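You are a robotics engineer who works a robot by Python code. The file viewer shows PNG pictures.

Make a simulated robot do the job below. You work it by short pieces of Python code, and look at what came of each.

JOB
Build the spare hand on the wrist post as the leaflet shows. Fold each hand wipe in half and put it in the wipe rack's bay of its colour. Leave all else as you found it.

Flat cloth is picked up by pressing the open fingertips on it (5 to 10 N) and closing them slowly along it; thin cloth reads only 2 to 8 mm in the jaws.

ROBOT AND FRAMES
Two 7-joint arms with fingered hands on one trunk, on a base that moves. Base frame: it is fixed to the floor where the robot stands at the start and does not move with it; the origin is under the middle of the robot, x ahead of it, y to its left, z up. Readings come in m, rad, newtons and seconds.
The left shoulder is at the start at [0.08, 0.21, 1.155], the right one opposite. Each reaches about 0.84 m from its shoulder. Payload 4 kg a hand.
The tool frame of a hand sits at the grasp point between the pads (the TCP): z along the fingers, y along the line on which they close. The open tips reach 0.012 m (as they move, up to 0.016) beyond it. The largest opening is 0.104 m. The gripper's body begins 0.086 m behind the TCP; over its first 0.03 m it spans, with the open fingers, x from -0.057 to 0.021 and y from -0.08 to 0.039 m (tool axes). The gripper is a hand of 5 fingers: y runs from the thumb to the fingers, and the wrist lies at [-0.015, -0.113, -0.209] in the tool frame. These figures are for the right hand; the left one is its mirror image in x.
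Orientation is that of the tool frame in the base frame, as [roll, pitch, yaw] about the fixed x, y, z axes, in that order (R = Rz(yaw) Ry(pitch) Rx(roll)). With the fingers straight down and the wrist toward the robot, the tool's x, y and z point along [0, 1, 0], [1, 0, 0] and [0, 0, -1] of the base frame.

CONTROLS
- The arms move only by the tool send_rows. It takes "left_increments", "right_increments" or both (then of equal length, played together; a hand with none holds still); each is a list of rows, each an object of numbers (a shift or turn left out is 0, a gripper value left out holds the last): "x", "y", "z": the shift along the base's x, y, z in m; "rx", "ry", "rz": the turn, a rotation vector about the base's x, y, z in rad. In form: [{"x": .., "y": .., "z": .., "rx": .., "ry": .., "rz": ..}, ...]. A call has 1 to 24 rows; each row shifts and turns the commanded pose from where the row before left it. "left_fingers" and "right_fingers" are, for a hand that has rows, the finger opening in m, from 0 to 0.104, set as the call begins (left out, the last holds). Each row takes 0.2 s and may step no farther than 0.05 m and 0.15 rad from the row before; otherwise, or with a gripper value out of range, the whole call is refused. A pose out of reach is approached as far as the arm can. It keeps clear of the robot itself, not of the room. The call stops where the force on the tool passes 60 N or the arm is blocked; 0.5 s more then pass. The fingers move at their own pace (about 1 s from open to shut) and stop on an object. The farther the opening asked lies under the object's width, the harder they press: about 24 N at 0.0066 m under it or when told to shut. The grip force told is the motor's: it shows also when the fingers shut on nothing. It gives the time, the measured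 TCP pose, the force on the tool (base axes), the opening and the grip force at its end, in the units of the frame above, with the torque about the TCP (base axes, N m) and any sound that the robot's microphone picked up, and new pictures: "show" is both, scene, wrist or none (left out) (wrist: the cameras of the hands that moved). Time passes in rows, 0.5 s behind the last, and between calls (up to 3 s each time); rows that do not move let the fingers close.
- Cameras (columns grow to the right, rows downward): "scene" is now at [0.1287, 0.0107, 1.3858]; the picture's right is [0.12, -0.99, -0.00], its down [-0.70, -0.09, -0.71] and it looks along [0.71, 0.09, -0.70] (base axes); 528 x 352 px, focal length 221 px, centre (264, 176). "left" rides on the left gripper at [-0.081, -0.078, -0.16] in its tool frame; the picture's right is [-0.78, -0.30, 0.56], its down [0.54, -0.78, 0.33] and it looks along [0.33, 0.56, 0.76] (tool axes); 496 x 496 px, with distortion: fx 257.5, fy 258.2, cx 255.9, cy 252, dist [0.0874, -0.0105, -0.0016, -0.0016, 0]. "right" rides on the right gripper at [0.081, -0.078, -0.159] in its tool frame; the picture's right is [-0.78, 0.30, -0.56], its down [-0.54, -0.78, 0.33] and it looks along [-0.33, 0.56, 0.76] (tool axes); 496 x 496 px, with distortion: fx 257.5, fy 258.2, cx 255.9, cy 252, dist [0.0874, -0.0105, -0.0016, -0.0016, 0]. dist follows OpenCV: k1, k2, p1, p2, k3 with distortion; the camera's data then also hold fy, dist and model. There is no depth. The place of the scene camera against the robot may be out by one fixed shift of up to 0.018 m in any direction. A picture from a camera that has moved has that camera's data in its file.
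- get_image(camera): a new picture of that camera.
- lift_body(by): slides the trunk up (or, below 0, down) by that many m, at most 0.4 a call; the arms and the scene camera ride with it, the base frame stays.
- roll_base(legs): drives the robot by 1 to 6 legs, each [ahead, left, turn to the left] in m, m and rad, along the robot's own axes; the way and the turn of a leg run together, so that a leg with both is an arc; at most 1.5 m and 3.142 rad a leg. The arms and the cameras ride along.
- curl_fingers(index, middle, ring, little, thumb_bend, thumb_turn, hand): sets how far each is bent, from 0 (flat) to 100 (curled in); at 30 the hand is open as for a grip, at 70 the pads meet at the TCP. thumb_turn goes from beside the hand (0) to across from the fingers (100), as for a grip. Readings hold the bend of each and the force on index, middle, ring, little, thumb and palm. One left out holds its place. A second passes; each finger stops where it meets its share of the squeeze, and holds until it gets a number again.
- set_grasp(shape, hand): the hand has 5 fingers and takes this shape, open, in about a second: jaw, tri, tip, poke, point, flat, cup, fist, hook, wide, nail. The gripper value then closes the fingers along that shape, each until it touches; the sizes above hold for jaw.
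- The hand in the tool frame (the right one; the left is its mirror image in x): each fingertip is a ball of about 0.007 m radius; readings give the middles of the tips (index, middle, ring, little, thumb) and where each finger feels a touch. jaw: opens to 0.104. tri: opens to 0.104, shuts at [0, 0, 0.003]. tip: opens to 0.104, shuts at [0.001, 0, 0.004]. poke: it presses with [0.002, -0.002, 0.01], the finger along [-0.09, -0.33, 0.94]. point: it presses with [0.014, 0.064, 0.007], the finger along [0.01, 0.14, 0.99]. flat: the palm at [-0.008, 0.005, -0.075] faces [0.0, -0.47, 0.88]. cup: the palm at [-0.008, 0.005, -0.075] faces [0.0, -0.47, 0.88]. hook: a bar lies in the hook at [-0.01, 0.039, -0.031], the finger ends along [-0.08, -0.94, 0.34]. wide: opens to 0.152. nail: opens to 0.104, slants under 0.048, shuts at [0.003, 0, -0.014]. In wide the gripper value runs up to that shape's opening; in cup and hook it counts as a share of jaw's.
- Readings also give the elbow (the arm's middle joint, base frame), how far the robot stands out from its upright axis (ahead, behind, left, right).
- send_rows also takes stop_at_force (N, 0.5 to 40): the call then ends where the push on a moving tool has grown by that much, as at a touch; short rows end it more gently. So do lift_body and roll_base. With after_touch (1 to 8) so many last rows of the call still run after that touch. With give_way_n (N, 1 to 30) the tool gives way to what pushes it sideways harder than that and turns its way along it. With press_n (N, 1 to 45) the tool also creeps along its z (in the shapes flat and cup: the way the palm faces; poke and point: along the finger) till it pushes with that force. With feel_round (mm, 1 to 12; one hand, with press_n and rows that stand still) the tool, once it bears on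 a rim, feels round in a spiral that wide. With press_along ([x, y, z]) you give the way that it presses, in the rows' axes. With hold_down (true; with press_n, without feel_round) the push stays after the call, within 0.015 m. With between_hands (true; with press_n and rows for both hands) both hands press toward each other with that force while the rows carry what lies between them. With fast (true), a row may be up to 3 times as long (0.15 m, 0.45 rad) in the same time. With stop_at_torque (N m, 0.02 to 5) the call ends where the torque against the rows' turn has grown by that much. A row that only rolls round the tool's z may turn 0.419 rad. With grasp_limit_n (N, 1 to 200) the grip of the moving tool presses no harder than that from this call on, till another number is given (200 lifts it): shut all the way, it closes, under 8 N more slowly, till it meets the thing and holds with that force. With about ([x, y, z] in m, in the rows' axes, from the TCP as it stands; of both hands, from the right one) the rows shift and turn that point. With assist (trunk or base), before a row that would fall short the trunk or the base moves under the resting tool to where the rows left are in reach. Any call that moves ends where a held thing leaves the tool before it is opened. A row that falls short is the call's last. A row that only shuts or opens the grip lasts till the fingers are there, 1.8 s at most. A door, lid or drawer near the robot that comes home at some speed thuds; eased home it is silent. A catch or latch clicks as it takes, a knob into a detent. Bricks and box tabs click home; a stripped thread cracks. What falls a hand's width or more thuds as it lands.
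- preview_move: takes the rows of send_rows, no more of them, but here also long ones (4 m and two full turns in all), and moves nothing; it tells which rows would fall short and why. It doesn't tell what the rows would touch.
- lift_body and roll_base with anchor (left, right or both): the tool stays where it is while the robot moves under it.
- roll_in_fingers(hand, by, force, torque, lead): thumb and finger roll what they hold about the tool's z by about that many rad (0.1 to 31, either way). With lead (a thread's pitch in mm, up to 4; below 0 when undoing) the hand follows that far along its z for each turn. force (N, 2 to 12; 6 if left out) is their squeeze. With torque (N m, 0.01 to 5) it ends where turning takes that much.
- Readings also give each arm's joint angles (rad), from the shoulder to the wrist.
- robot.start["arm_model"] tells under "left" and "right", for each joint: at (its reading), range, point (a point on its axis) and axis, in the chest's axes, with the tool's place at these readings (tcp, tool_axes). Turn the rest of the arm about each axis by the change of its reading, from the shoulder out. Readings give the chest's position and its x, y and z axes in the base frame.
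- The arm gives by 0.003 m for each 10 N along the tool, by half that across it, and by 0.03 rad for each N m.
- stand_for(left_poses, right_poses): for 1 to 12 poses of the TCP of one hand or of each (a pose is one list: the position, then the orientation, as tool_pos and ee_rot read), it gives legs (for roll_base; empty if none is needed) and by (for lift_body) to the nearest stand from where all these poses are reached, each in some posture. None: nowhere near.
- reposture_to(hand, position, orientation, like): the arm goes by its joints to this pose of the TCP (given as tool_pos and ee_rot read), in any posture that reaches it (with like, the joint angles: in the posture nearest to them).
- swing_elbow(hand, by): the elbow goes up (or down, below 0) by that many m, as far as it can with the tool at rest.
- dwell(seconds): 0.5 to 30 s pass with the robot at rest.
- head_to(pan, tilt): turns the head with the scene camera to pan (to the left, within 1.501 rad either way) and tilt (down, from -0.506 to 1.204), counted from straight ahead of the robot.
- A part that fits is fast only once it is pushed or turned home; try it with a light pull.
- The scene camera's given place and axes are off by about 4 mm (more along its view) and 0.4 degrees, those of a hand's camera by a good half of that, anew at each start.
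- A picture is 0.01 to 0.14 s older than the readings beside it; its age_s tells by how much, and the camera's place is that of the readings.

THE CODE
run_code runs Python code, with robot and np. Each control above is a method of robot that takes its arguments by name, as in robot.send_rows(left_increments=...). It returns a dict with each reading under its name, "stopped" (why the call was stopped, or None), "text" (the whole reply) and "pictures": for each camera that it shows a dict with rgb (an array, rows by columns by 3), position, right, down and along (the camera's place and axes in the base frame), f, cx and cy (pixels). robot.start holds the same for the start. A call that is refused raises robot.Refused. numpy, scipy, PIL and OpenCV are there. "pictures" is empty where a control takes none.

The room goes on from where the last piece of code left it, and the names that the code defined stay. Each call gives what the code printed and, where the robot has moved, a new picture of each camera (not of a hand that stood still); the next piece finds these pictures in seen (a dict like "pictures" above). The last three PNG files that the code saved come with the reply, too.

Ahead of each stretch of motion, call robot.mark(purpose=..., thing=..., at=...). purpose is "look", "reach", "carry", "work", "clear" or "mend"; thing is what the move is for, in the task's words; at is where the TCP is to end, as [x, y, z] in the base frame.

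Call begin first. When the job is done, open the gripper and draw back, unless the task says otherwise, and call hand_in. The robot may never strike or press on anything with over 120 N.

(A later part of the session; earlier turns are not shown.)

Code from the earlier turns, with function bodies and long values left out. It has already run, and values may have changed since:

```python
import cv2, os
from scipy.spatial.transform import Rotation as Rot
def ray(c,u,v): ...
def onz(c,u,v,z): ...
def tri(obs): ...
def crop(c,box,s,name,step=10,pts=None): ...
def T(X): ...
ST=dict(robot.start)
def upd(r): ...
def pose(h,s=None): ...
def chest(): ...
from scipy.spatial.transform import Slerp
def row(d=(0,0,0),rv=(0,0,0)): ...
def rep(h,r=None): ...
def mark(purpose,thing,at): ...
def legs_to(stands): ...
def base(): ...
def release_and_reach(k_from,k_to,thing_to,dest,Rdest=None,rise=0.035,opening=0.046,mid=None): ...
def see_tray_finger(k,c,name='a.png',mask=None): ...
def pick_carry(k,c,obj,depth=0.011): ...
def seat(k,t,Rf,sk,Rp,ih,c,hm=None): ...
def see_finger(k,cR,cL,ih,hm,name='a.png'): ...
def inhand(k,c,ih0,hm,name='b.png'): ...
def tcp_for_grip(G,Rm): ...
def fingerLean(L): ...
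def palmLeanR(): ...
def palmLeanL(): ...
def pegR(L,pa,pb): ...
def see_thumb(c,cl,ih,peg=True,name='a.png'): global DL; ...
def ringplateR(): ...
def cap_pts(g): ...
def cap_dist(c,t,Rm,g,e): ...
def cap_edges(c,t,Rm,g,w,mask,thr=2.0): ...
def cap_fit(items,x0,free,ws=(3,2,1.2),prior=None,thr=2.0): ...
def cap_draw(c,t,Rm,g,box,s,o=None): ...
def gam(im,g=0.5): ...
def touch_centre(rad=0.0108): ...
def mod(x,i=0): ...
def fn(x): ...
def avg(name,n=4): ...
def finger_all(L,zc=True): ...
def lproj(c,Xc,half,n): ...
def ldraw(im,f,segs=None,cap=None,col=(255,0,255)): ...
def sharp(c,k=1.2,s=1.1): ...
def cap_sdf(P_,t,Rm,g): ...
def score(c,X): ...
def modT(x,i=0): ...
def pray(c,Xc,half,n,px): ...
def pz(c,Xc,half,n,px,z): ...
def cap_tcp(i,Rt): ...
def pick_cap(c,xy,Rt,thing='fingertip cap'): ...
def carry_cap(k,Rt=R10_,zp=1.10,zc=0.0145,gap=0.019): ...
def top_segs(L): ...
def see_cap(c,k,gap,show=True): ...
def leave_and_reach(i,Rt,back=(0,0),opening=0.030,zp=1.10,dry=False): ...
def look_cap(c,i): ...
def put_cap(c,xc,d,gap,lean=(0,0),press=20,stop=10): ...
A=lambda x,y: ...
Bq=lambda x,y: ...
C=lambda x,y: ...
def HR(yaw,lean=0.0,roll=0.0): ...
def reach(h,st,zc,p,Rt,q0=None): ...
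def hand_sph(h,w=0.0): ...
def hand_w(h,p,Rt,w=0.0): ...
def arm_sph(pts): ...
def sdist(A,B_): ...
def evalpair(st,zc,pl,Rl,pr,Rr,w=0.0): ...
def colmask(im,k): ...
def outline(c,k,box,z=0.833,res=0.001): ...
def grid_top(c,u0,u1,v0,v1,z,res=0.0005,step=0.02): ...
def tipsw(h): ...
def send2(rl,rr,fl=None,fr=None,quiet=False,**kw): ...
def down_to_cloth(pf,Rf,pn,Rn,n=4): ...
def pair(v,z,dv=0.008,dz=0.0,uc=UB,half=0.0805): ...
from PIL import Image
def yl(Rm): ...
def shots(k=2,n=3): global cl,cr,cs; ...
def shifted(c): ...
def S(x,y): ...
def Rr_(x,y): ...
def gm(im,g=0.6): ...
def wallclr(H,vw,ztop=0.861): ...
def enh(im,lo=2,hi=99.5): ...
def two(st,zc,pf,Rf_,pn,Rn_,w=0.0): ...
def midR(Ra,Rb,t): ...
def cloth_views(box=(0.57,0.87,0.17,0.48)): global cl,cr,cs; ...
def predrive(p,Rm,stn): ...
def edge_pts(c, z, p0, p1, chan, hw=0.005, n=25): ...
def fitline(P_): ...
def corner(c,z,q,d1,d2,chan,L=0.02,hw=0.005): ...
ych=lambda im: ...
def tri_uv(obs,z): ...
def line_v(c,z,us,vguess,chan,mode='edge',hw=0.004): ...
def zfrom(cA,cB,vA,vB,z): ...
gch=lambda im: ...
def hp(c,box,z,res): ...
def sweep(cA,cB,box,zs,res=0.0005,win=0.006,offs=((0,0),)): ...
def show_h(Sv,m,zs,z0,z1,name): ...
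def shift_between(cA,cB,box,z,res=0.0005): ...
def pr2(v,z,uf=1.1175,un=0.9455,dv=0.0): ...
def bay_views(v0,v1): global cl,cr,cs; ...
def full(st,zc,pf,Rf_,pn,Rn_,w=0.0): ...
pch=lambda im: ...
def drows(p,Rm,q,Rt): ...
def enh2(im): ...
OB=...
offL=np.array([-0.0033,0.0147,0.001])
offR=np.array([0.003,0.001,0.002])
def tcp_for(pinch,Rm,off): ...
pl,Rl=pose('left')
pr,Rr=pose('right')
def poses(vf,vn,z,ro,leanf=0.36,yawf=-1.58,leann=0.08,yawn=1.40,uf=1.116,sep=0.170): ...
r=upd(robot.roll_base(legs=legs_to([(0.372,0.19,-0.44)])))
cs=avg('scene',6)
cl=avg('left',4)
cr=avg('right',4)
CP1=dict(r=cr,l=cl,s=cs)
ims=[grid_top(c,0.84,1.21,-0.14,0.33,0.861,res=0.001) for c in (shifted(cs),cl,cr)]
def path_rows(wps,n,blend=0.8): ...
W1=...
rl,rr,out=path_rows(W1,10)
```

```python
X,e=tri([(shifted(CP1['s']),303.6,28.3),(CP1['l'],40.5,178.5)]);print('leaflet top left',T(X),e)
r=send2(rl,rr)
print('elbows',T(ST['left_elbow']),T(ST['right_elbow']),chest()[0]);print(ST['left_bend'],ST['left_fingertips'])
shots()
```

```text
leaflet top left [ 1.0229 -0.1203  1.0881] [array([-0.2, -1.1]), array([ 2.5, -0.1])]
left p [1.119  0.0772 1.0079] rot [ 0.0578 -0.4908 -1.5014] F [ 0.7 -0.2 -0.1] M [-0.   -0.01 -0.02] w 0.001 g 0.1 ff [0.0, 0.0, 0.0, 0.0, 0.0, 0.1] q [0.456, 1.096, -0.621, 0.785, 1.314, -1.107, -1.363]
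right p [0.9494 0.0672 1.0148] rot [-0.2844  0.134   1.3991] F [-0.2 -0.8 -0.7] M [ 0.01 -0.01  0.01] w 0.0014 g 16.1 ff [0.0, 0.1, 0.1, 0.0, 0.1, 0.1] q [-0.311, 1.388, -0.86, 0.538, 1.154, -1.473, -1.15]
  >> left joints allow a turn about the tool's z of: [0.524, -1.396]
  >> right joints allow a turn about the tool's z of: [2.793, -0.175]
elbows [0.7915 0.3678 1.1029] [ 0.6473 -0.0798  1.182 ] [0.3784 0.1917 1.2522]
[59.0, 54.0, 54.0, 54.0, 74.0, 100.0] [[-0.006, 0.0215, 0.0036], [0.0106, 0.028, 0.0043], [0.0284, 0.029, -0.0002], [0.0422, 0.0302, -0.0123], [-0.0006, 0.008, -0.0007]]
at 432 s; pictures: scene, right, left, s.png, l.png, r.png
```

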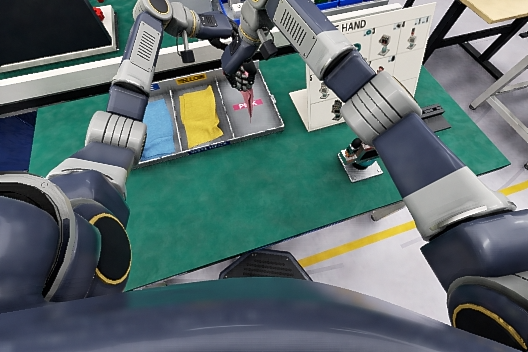

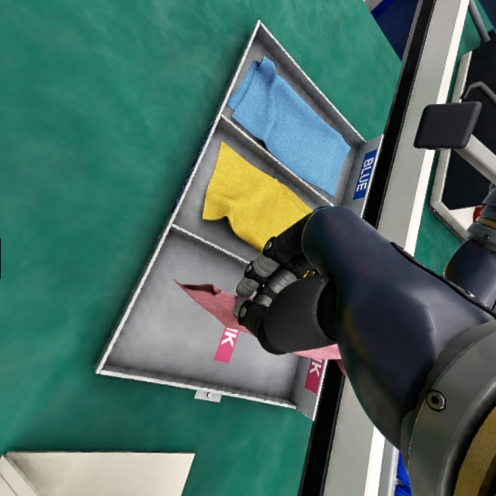

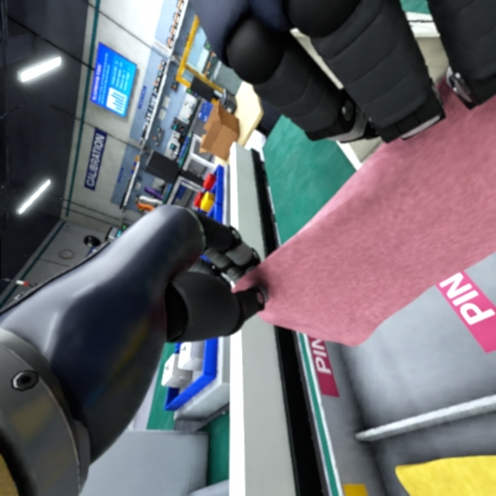

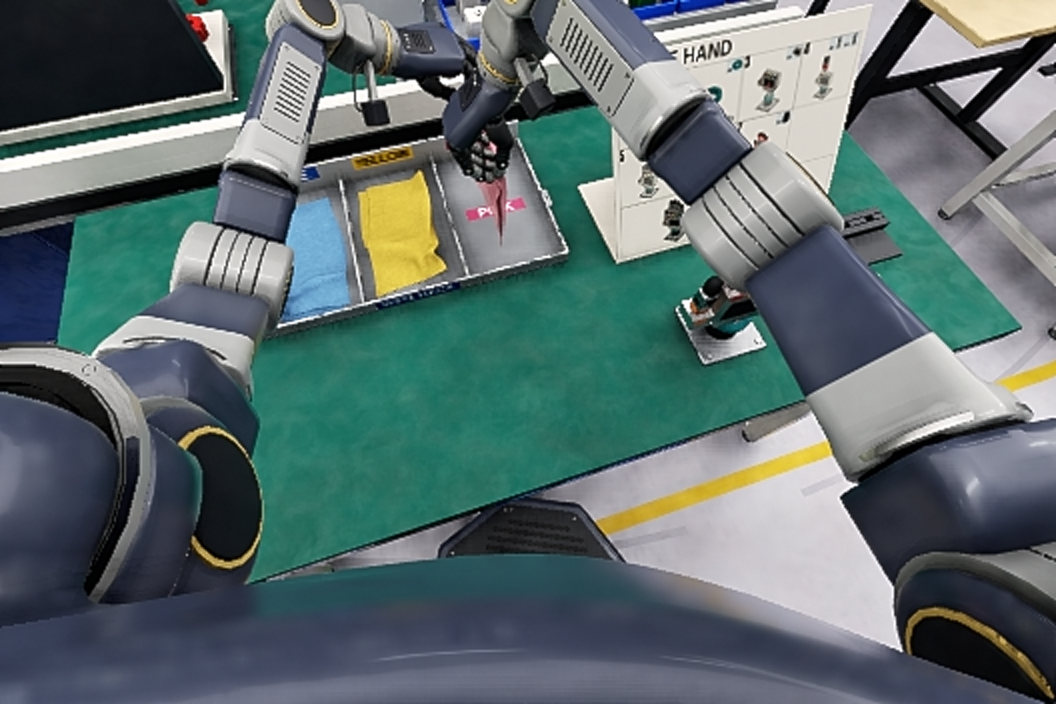

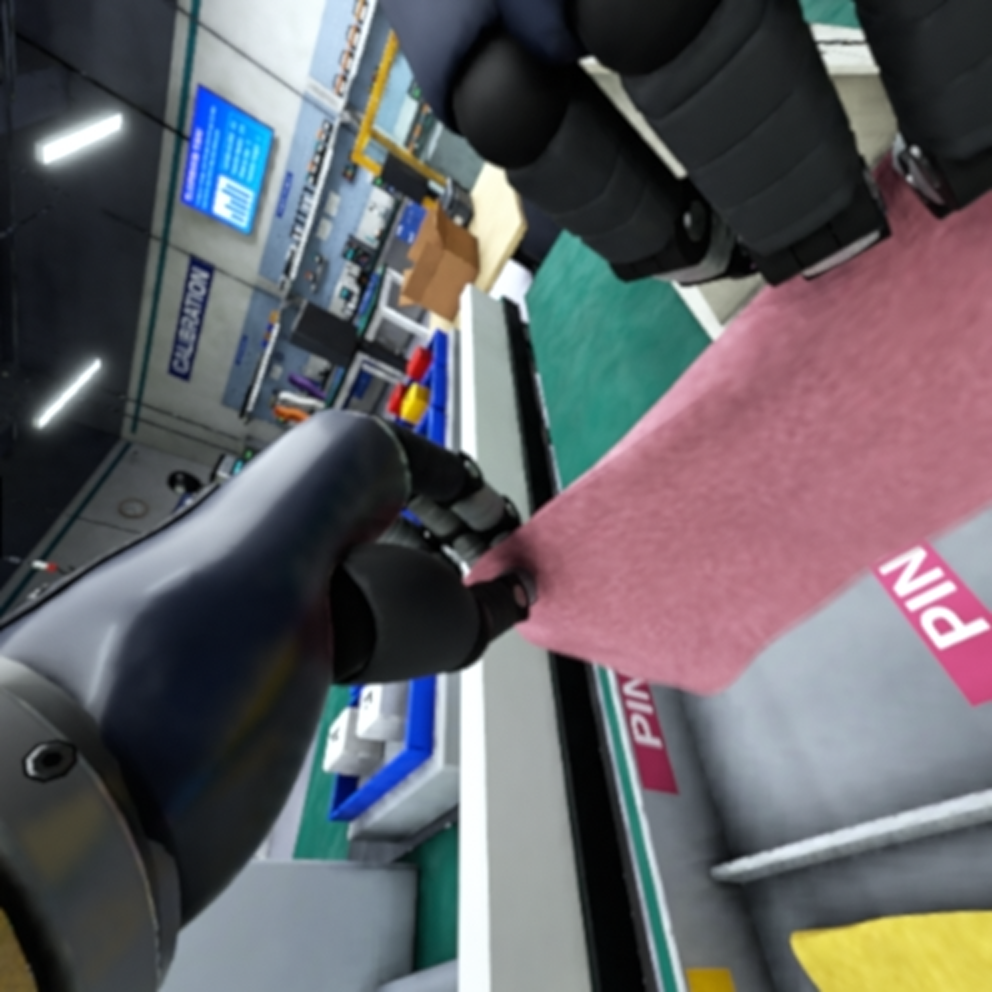

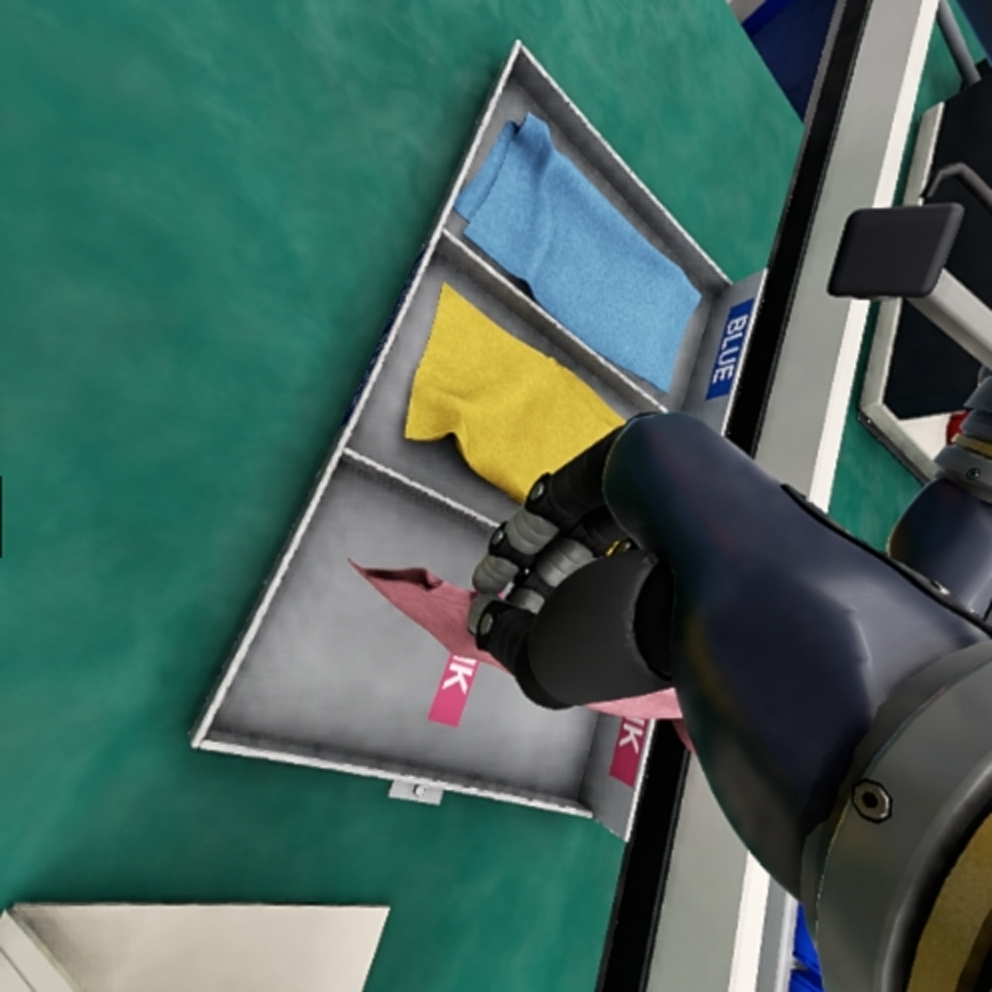

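```python
pl,Rl=pose('left');pr,Rr=pose('right');PF=pl+Rl@offL;PN=pr+Rr@offR;print(PF,PN)
def on_ray(c,px,P0,L):
    d=T(ray(c,*px));o=T(c['position']);b=d@(o-P0);t=-b+np.sqrt(max(b*b-((o-P0)@(o-P0)-L*L),0));return o+t*d
for L in (0.105,0.115): print('far lobe',on_ray(cl,(355,346),PF,L)-PF)
X,e=tri([(shifted(cs),250.3,122.5),(cr,174.5,279.5)]);print('near corner',T(X),e)
print('leaflet base',T(onz(cr,194,453,0.833)),T(onz(cr,7,453,0.833)))
print('right wall',T(onz(cr,98,372,0.861)),T(onz(cr,295,406,0.861)),'left wall',T(onz(cr,172,226,0.861)))
Wp=[poses(-0.072,-0.054,1.0,-0.45,uf=1.114,sep=0.169)]
Ws=[poses(-0.070,-0.053,0.958,-0.45,uf=1.114,sep=0.169),poses(-0.035,-0.028,0.950,-0.42,uf=1.114,sep=0.169),poses(0.0,0.0,0.935,-0.36,uf=1.114,sep=0.169)]
for w in Wp+Ws: print(full(base(),1.252,*w))
```

```text
[1.1161 0.0625 1.0099] [0.9467 0.068  1.0123]
far lobe [ 0.0052  0.0303 -0.1004]
far lobe [ 0.0129  0.0248 -0.1116]
near corner [0.9278 0.0674 0.8791] [array([-0.4, -0.1]), array([-0.9,  0.8])]
leaflet base [ 1.0564 -0.1184  0.833 ] [ 0.8696 -0.121   0.833 ]
right wall [ 0.9022 -0.0398  0.861 ] [ 1.1825 -0.0379  0.861 ] left wall [0.9049 0.1276 0.861 ]
L e0.000 m0.33 d0.583 | R e0.000 m0.46 d0.572 elb[ 0.64 -0.13  1.21] | gap 0.026 | hand-leaf 0.028 arm-leaf 0.104 arm-built 0.099
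L e0.000 m0.17 d0.593 | R e0.000 m0.43 d0.574 elb[ 0.63 -0.13  1.18] | gap 0.027 | hand-leaf 0.023 arm-leaf 0.068 arm-built 0.079
L e0.000 m0.33 d0.583 | R e0.000 m0.44 d0.574 elb[ 0.63 -0.12  1.18] | gap 0.037 | hand-leaf 0.039 arm-leaf 0.070 arm-built 0.079
L e0.000 m0.42 d0.576 | R e0.000 m0.42 d0.575 elb[ 0.63 -0.11  1.17] | gap 0.044 | hand-leaf 0.053 arm-leaf 0.066 arm-built 0.074
at 432 s; pictures: none, as the robot has not moved
```

```python
def poses2(vf,vn,zf,zn,ro,leanf=0.36,yawf=-1.58,leann=0.08,yawn=1.40,uf=1.115,sep=0.169):
    Rf_=HR(yawf,leanf,ro);Rn_=HR(yawn,leann,ro)
    un=uf-np.sqrt(sep**2-(vf-vn)**2-(zf-zn)**2)
    return tcp_for([uf,vf,zf],Rf_,offL),Rf_,tcp_for([un,vn,zn],Rn_,offR),Rn_
Wa=[poses2(-0.073,-0.054,1.002,1.008,-0.45),poses2(-0.072,-0.054,0.953,0.970,-0.45)]
rl,rr,out=path_rows(Wa,11,blend=0.5)
for o in out[5:]: print(np.round(o[2],3),full(base(),1.252,*o))
t=robot.preview_move(left_increments=rl,right_increments=rr)['text'];print(t[:100])
if t.startswith('every row'):
    r=send2(rl,rr)
    print('elbows',T(ST['left_elbow']),T(ST['right_elbow']),chest()[0])
    shots()
```

```text
[ 0.95  -0.006  1.012] L e0.000 m0.52 d0.566 | R e0.000 m0.46 d0.572 elb[ 0.64 -0.1   1.19] | gap 0.030 | hand-leaf 0.072 arm-leaf 0.123 arm-built 0.092
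[ 0.95  -0.022  1.012] L e0.000 m0.46 d0.572 | R e0.000 m0.46 d0.572 elb[ 0.64 -0.12  1.2 ] | gap 0.028 | hand-leaf 0.057 arm-leaf 0.118 arm-built 0.095
[ 0.95  -0.039  1.011] L e0.000 m0.39 d0.578 | R e0.000 m0.45 d0.573 elb[ 0.64 -0.12  1.2 ] | gap 0.027 | hand-leaf 0.041 arm-leaf 0.114 arm-built 0.094
[ 0.95  -0.052  1.008] L e0.000 m0.32 d0.584 | R e0.000 m0.45 d0.573 elb[ 0.64 -0.13  1.2 ] | gap 0.025 | hand-leaf 0.029 arm-leaf 0.109 arm-built 0.094
[ 0.95  -0.054  0.995] L e0.000 m0.25 d0.588 | R e0.000 m0.44 d0.574 elb[ 0.64 -0.13  1.2 ] | gap 0.025 | hand-leaf 0.026 arm-leaf 0.097 arm-built 0.090
[ 0.95  -0.054  0.98 ] L e0.000 m0.16 d0.593 | R e0.000 m0.43 d0.575 elb[ 0.64 -0.12  1.19] | gap 0.026 | hand-leaf 0.025 arm-leaf 0.084 arm-built 0.085
[ 0.95  -0.054  0.973] L e0.000 m0.10 d0.596 | R e0.000 m0.42 d0.575 elb[ 0.63 -0.13  1.19] | gap 0.026 | hand-leaf 0.024 arm-leaf 0.077 arm-built 0.085
every row is in reach
left fingertips at the last pose, as now bent (base frame): [[1.109, 0.1, 0.95
left p [ 1.1165 -0.0584  0.9501] rot [-0.0609 -0.6179 -1.451 ] F [-0.7 -0.9 -0.2] M [-0.03  0.   -0.04] w 0.001 g 0.1 ff [0.0, 0.1, 0.1, 0.1, 0.0, 0.0] q [0.099, 1.148, -0.445, 0.302, 1.524, -0.808, -1.724]
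right p [ 0.9498 -0.0554  0.9701] rot [-0.4318  0.246   1.3971] F [ 1.1 -0.7  0.7] M [ 0.01 -0.   -0.01] w 0.0014 g 16.4 ff [0.1, 0.1, 0.0, 0.0, 0.0, 0.1] q [-0.147, 1.335, -0.946, 0.548, 1.079, -1.466, -1.316]
  >> left joints allow a turn about the tool's z of: [0.0, -0.524]
  >> right joints allow a turn about the tool's z of: [2.618, -0.175]
elbows [0.7865 0.2715 1.1147] [ 0.6314 -0.1296  1.1714] [0.3776 0.1908 1.2515]
at 436 s; pictures: scene, right, left, s.png, l.png, r.png
```

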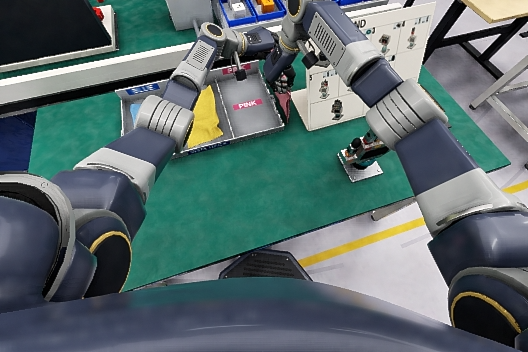

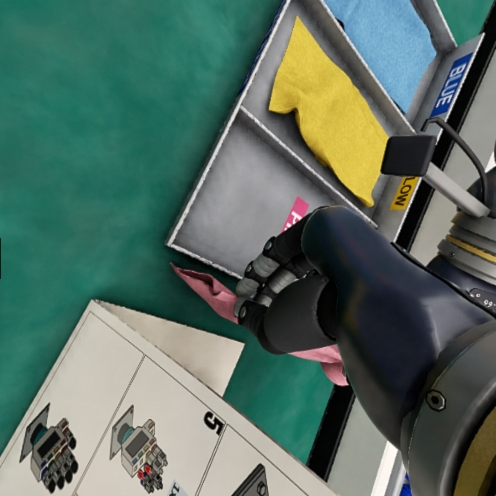

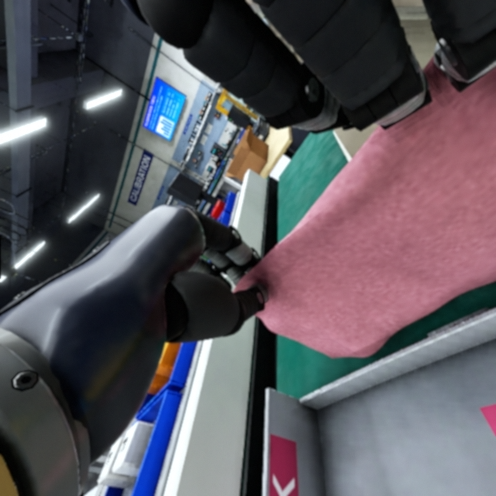

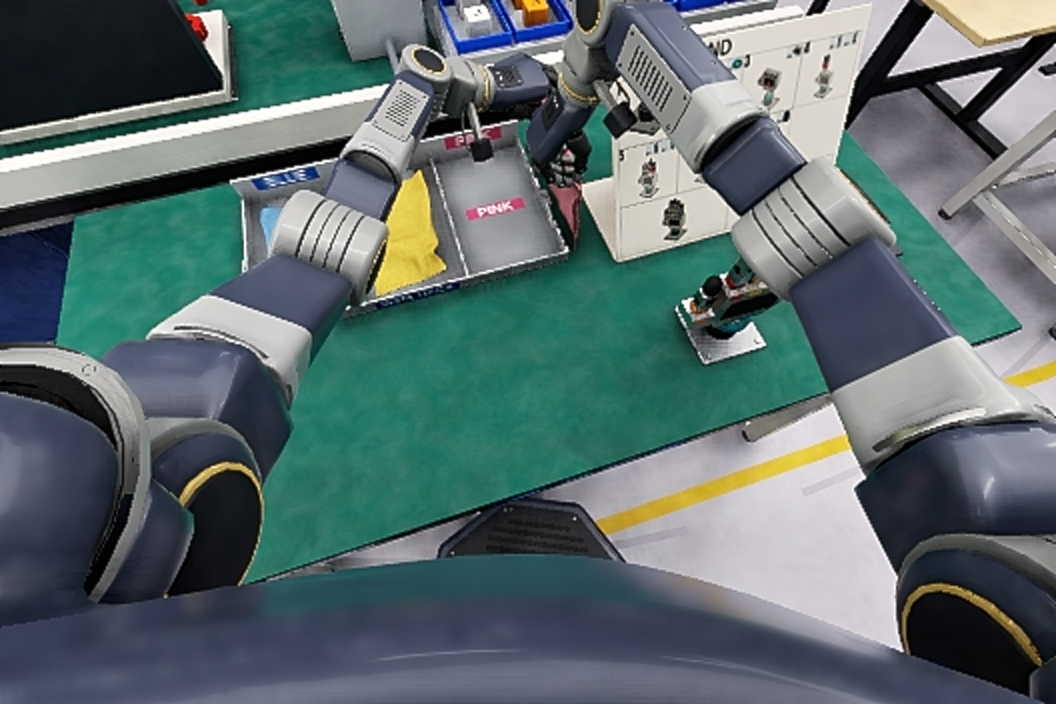

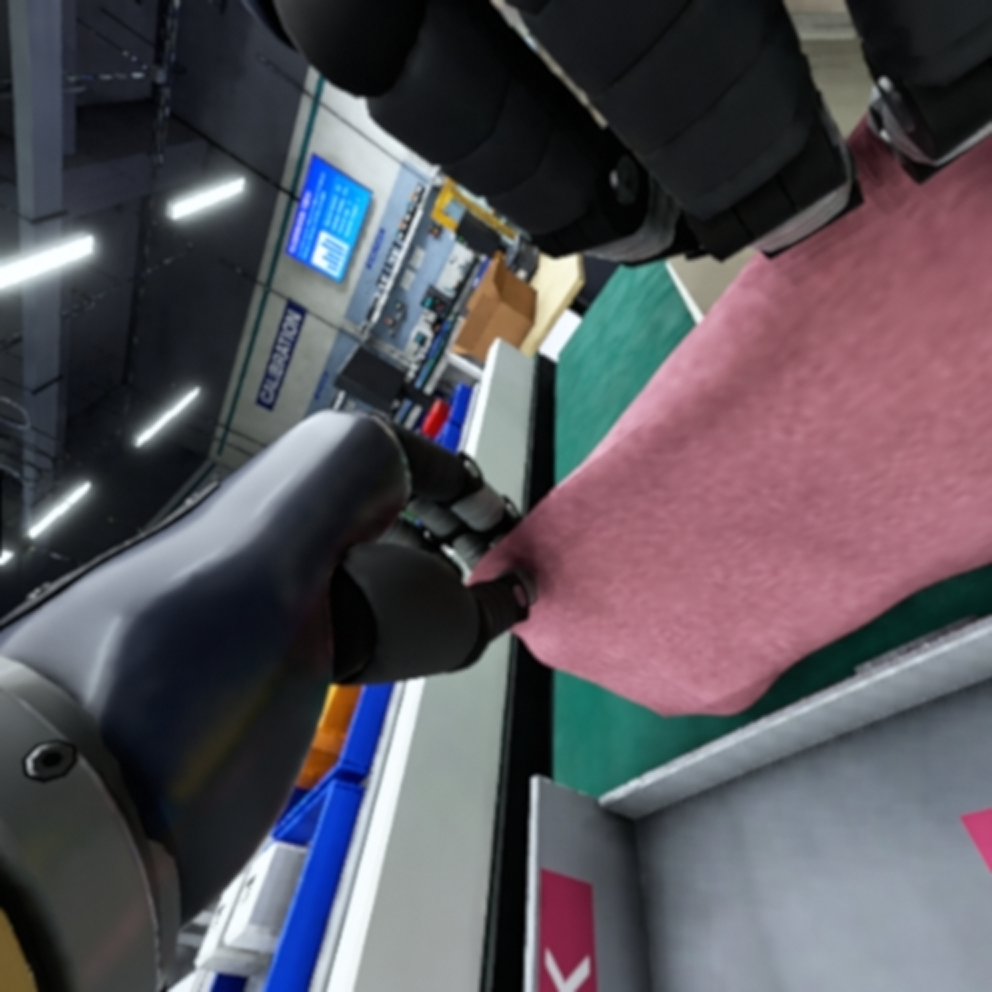

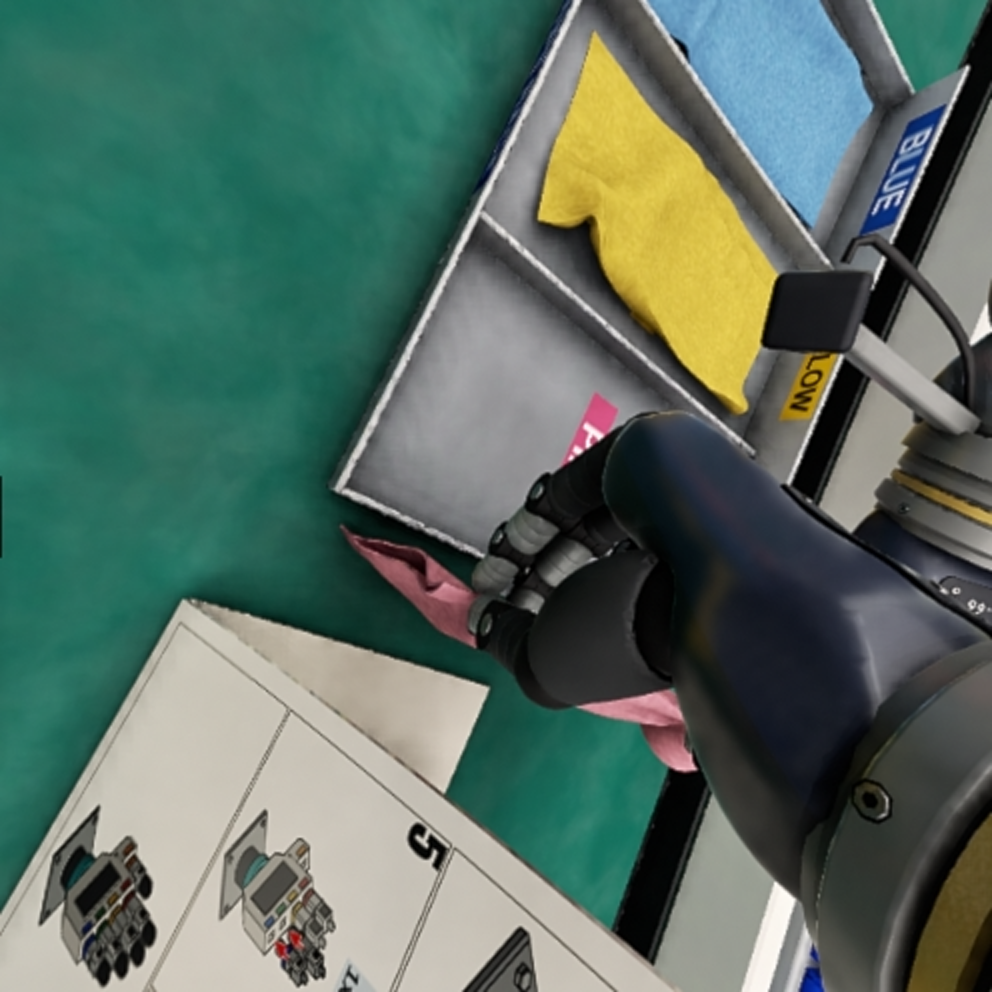

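```python
Wb=[poses2(-0.035,-0.028,0.944,0.958,-0.42),poses2(0.0,0.0,0.930,0.941,-0.36),poses2(0.035,0.035,0.908,0.915,-0.28,leanf=0.34)]
rl,rr,out=path_rows(Wb,10,blend=0.6)
t=robot.preview_move(left_increments=rl,right_increments=rr)['text'];print(t[:100])
if t.startswith('every row'):
    r=send2(rl,rr)
    print('elbows',T(ST['left_elbow']),T(ST['right_elbow']),chest()[0])
    bay_views(-0.06,0.15)
```

```text
every row is in reach
left fingertips at the last pose, as now bent (base frame): [[1.093, 0.207, 0.
left p [1.1172 0.0496 0.9057] rot [ 0.044  -0.4877 -1.5022] F [-0.3 -0.1 -0.7] M [-0.01  0.01  0.03] w 0.001 g 0.1 ff [0.0, 0.1, 0.0, 0.0, 0.0, 0.0] q [0.33, 1.03, -0.581, 0.511, 1.405, -0.942, -1.634]
right p [0.9494 0.0344 0.9198] rot [-0.2902  0.1289  1.399 ] F [ 0.7 -0.1  0.4] M [0.02 0.01 0.  ] w 0.0014 g 15.9 ff [0.0, 0.0, 0.0, 0.0, 0.0, 0.0] q [-0.267, 1.246, -0.902, 0.48, 1.162, -1.316, -1.286]
  >> left joints allow a turn about the tool's z of: [0.175, -1.396]
  >> right joints allow a turn about the tool's z of: [2.618, -0.175]
elbows [0.7869 0.3358 1.0792] [ 0.6334 -0.0954  1.1428] [0.3785 0.1906 1.2502]
at 439 s; pictures: scene, right, left, t.png, r.png, l.png
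```

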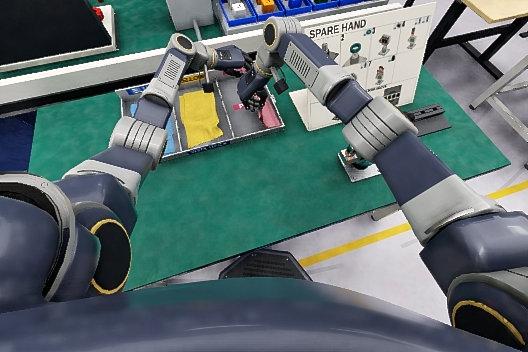

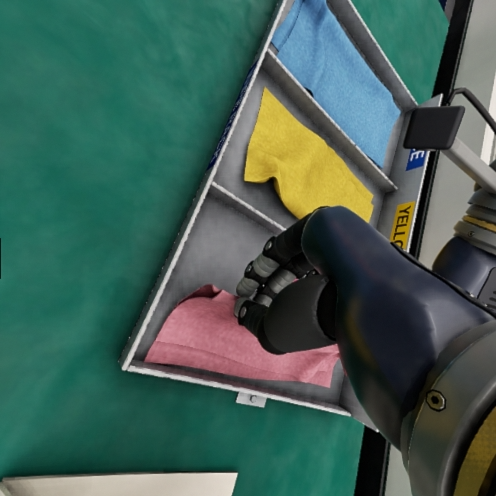

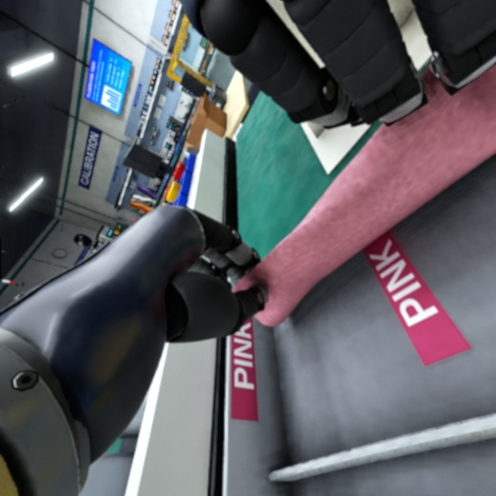

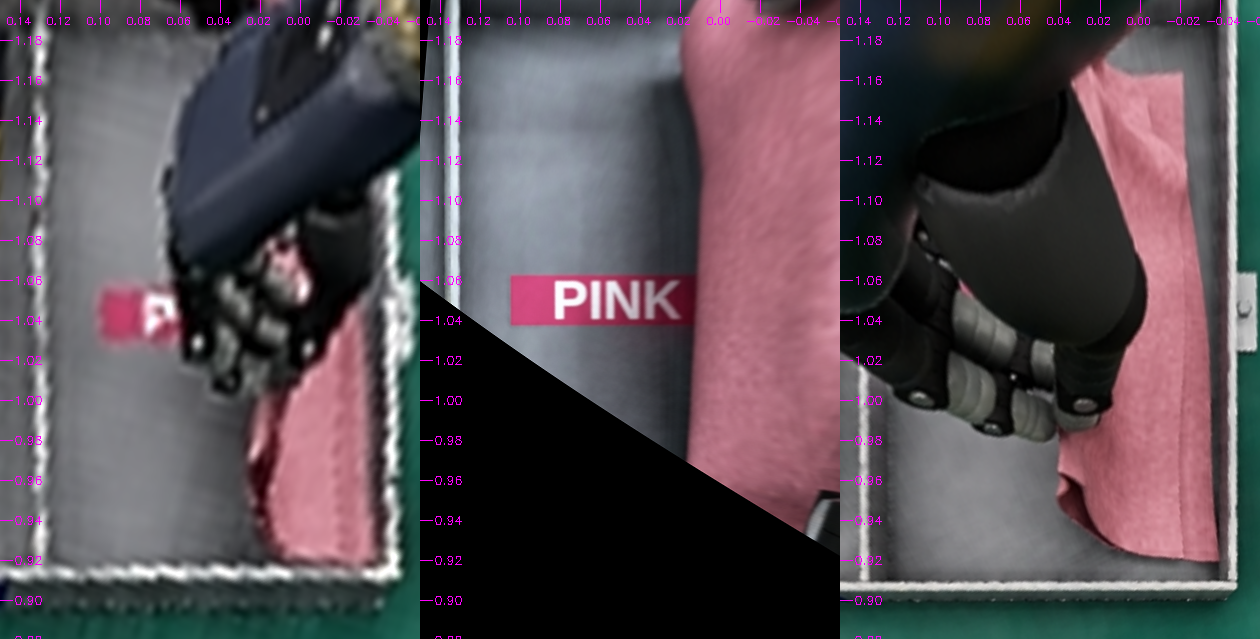

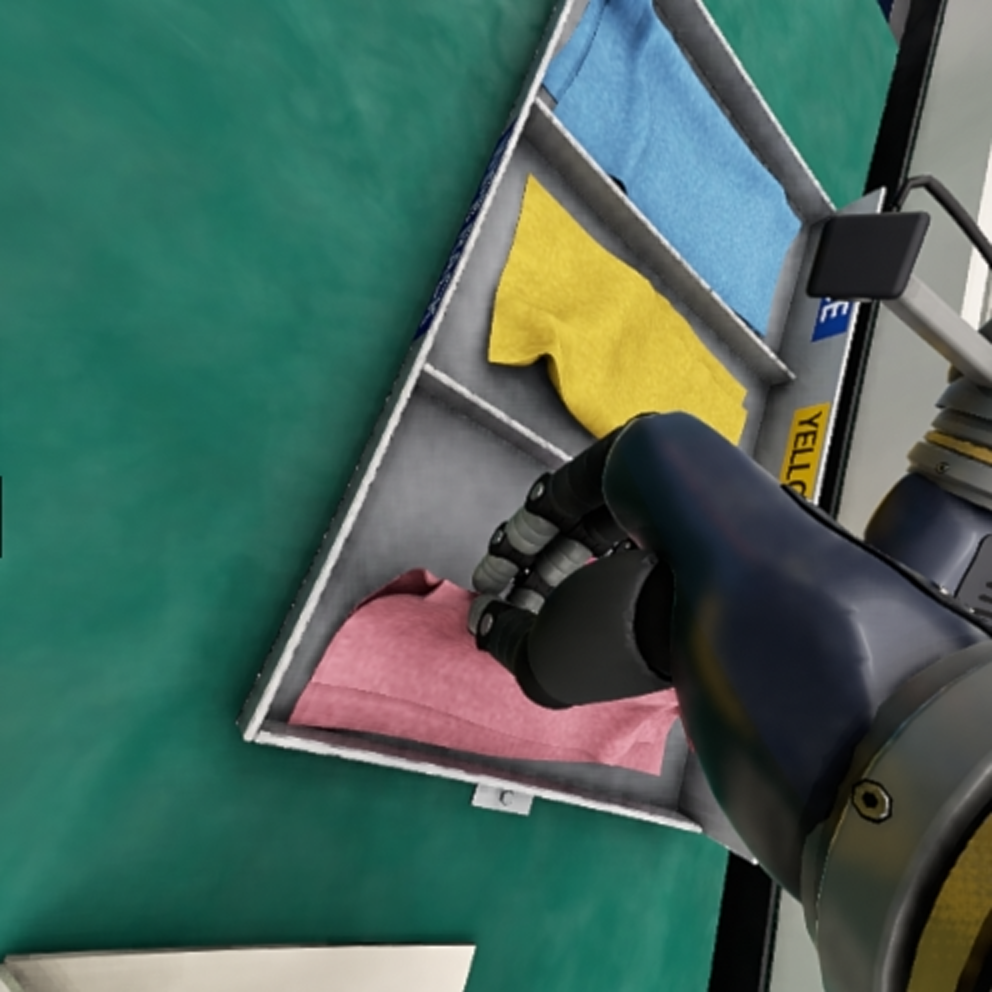

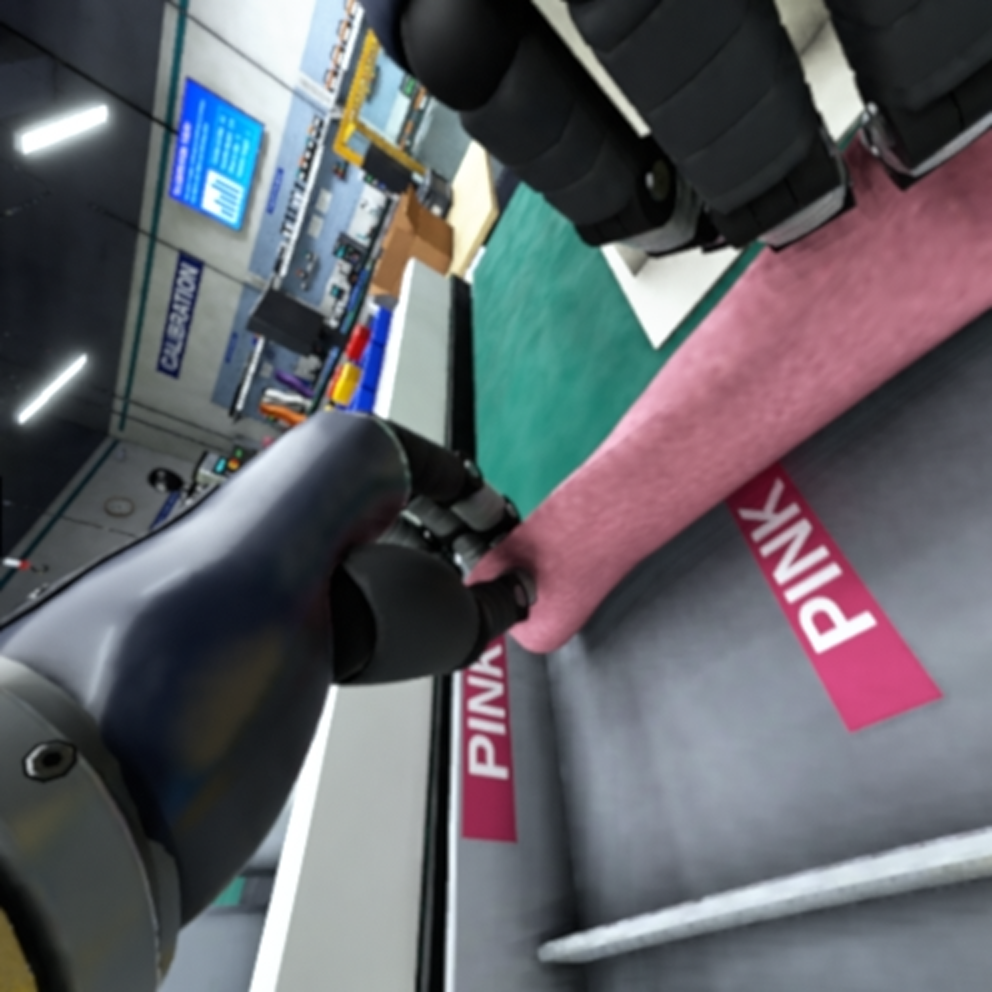

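```python
cr=avg('right',10)
o=crop(cr,(260,335,365,400),10,None,step=10);Image.fromarray(gm(o,1.3)).save('r.png')
```

```text
at 439 s; pictures: r.png
```

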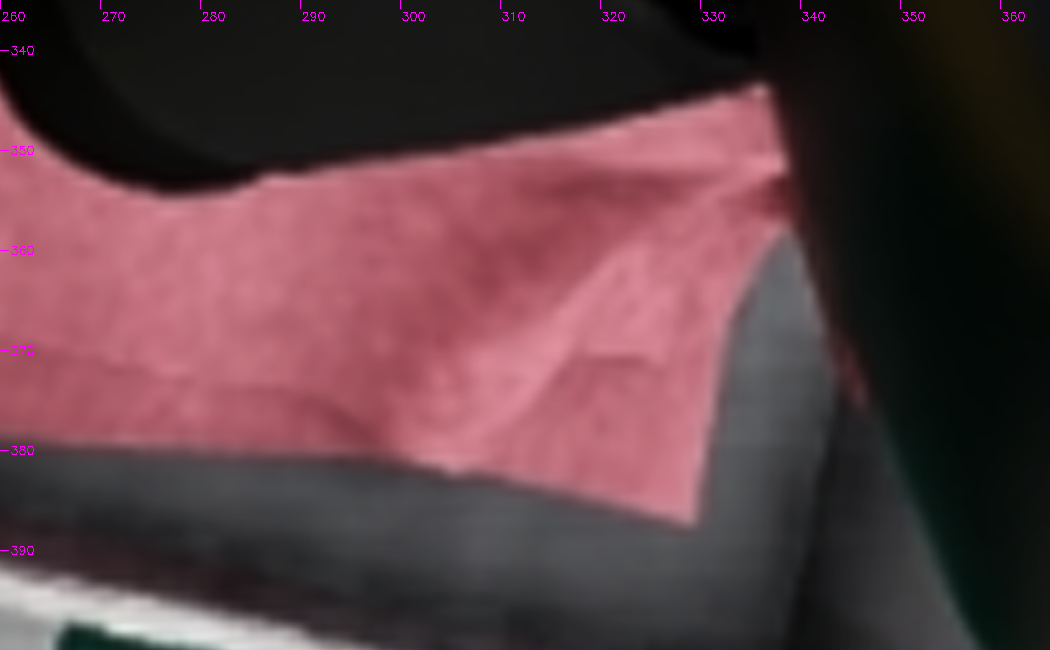

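```python
Wc=[poses2(0.058,0.063,0.888,0.892,-0.16,leanf=0.33,leann=0.10,yawn=1.36),poses2(0.072,0.079,0.869,0.867,-0.06,leanf=0.33,leann=0.11,yawn=1.34)]
w=Wc[-1];print(full(base(),1.25,*w));print('walls',wallclr(hand_w('left',w[0],w[1],0.026),0.137),wallclr(hand_w('right',w[2],w[3],0.026),0.130))
rl,rr,out=path_rows(Wc,7,blend=0.6);rl+=[row()];rr+=[row()]
t=robot.preview_move(left_increments=rl,right_increments=rr)['text'];print(t[:300])
if t.startswith('every row'):
    r=send2(rl,rr)
    print('elbows',T(ST['left_elbow']),T(ST['right_elbow']),chest()[0])
    bay_views(-0.06,0.15)
```

```text
L e0.000 m0.36 d0.581 | R e0.000 m0.33 d0.583 elb[ 0.62 -0.07  1.11] | gap 0.043 | hand-leaf 0.054 arm-leaf 0.051 arm-built 0.064
walls 0.015618870167234428 0.012808829378624964
every row is in reach
left fingertips at the last pose, as now bent (base frame): [[1.088, 0.244, 0.866], [1.105, 0.24, 0.871], [1.119, 0.242, 0.881], [1.129, 0.243, 0.897], [1.089, 0.258, 0.871]]
right fingertips at the last pose, as now bent (base frame): [[0.919, 0.238, 0.866], [0.934, 0.229, 0.8
left p [1.1179 0.0876 0.8702] rot [ 0.2152 -0.2998 -1.5514] F [ 0.2  0.6 -0.8] M [ 0.01 -0.02 -0.04] w 0.001 g 0.0 ff [0.1, 0.0, 0.0, 0.0, 0.0, 0.1] q [0.332, 1.065, -0.691, 0.469, 1.248, -0.965, -1.539]
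right p [0.9491 0.0778 0.8695] rot [-0.1205 -0.0427  1.3404] F [ 1.   0.  -0.1] M [ 0.01 -0.01 -0.01] w 0.0014 g 15.7 ff [0.0, 0.1, 0.0, 0.0, 0.0, 0.1] q [-0.286, 1.119, -0.782, 0.436, 1.262, -1.152, -1.377]
  >> left joints allow a turn about the tool's z of: [0.175, -1.571]
  >> right joints allow a turn about the tool's z of: [2.618, -0.175]
elbows [0.7899 0.3378 1.0902] [ 0.6187 -0.0828  1.108 ] [0.3784 0.1908 1.2502]
at 441 s; pictures: scene, right, left, t.png, r.png, l.png
```

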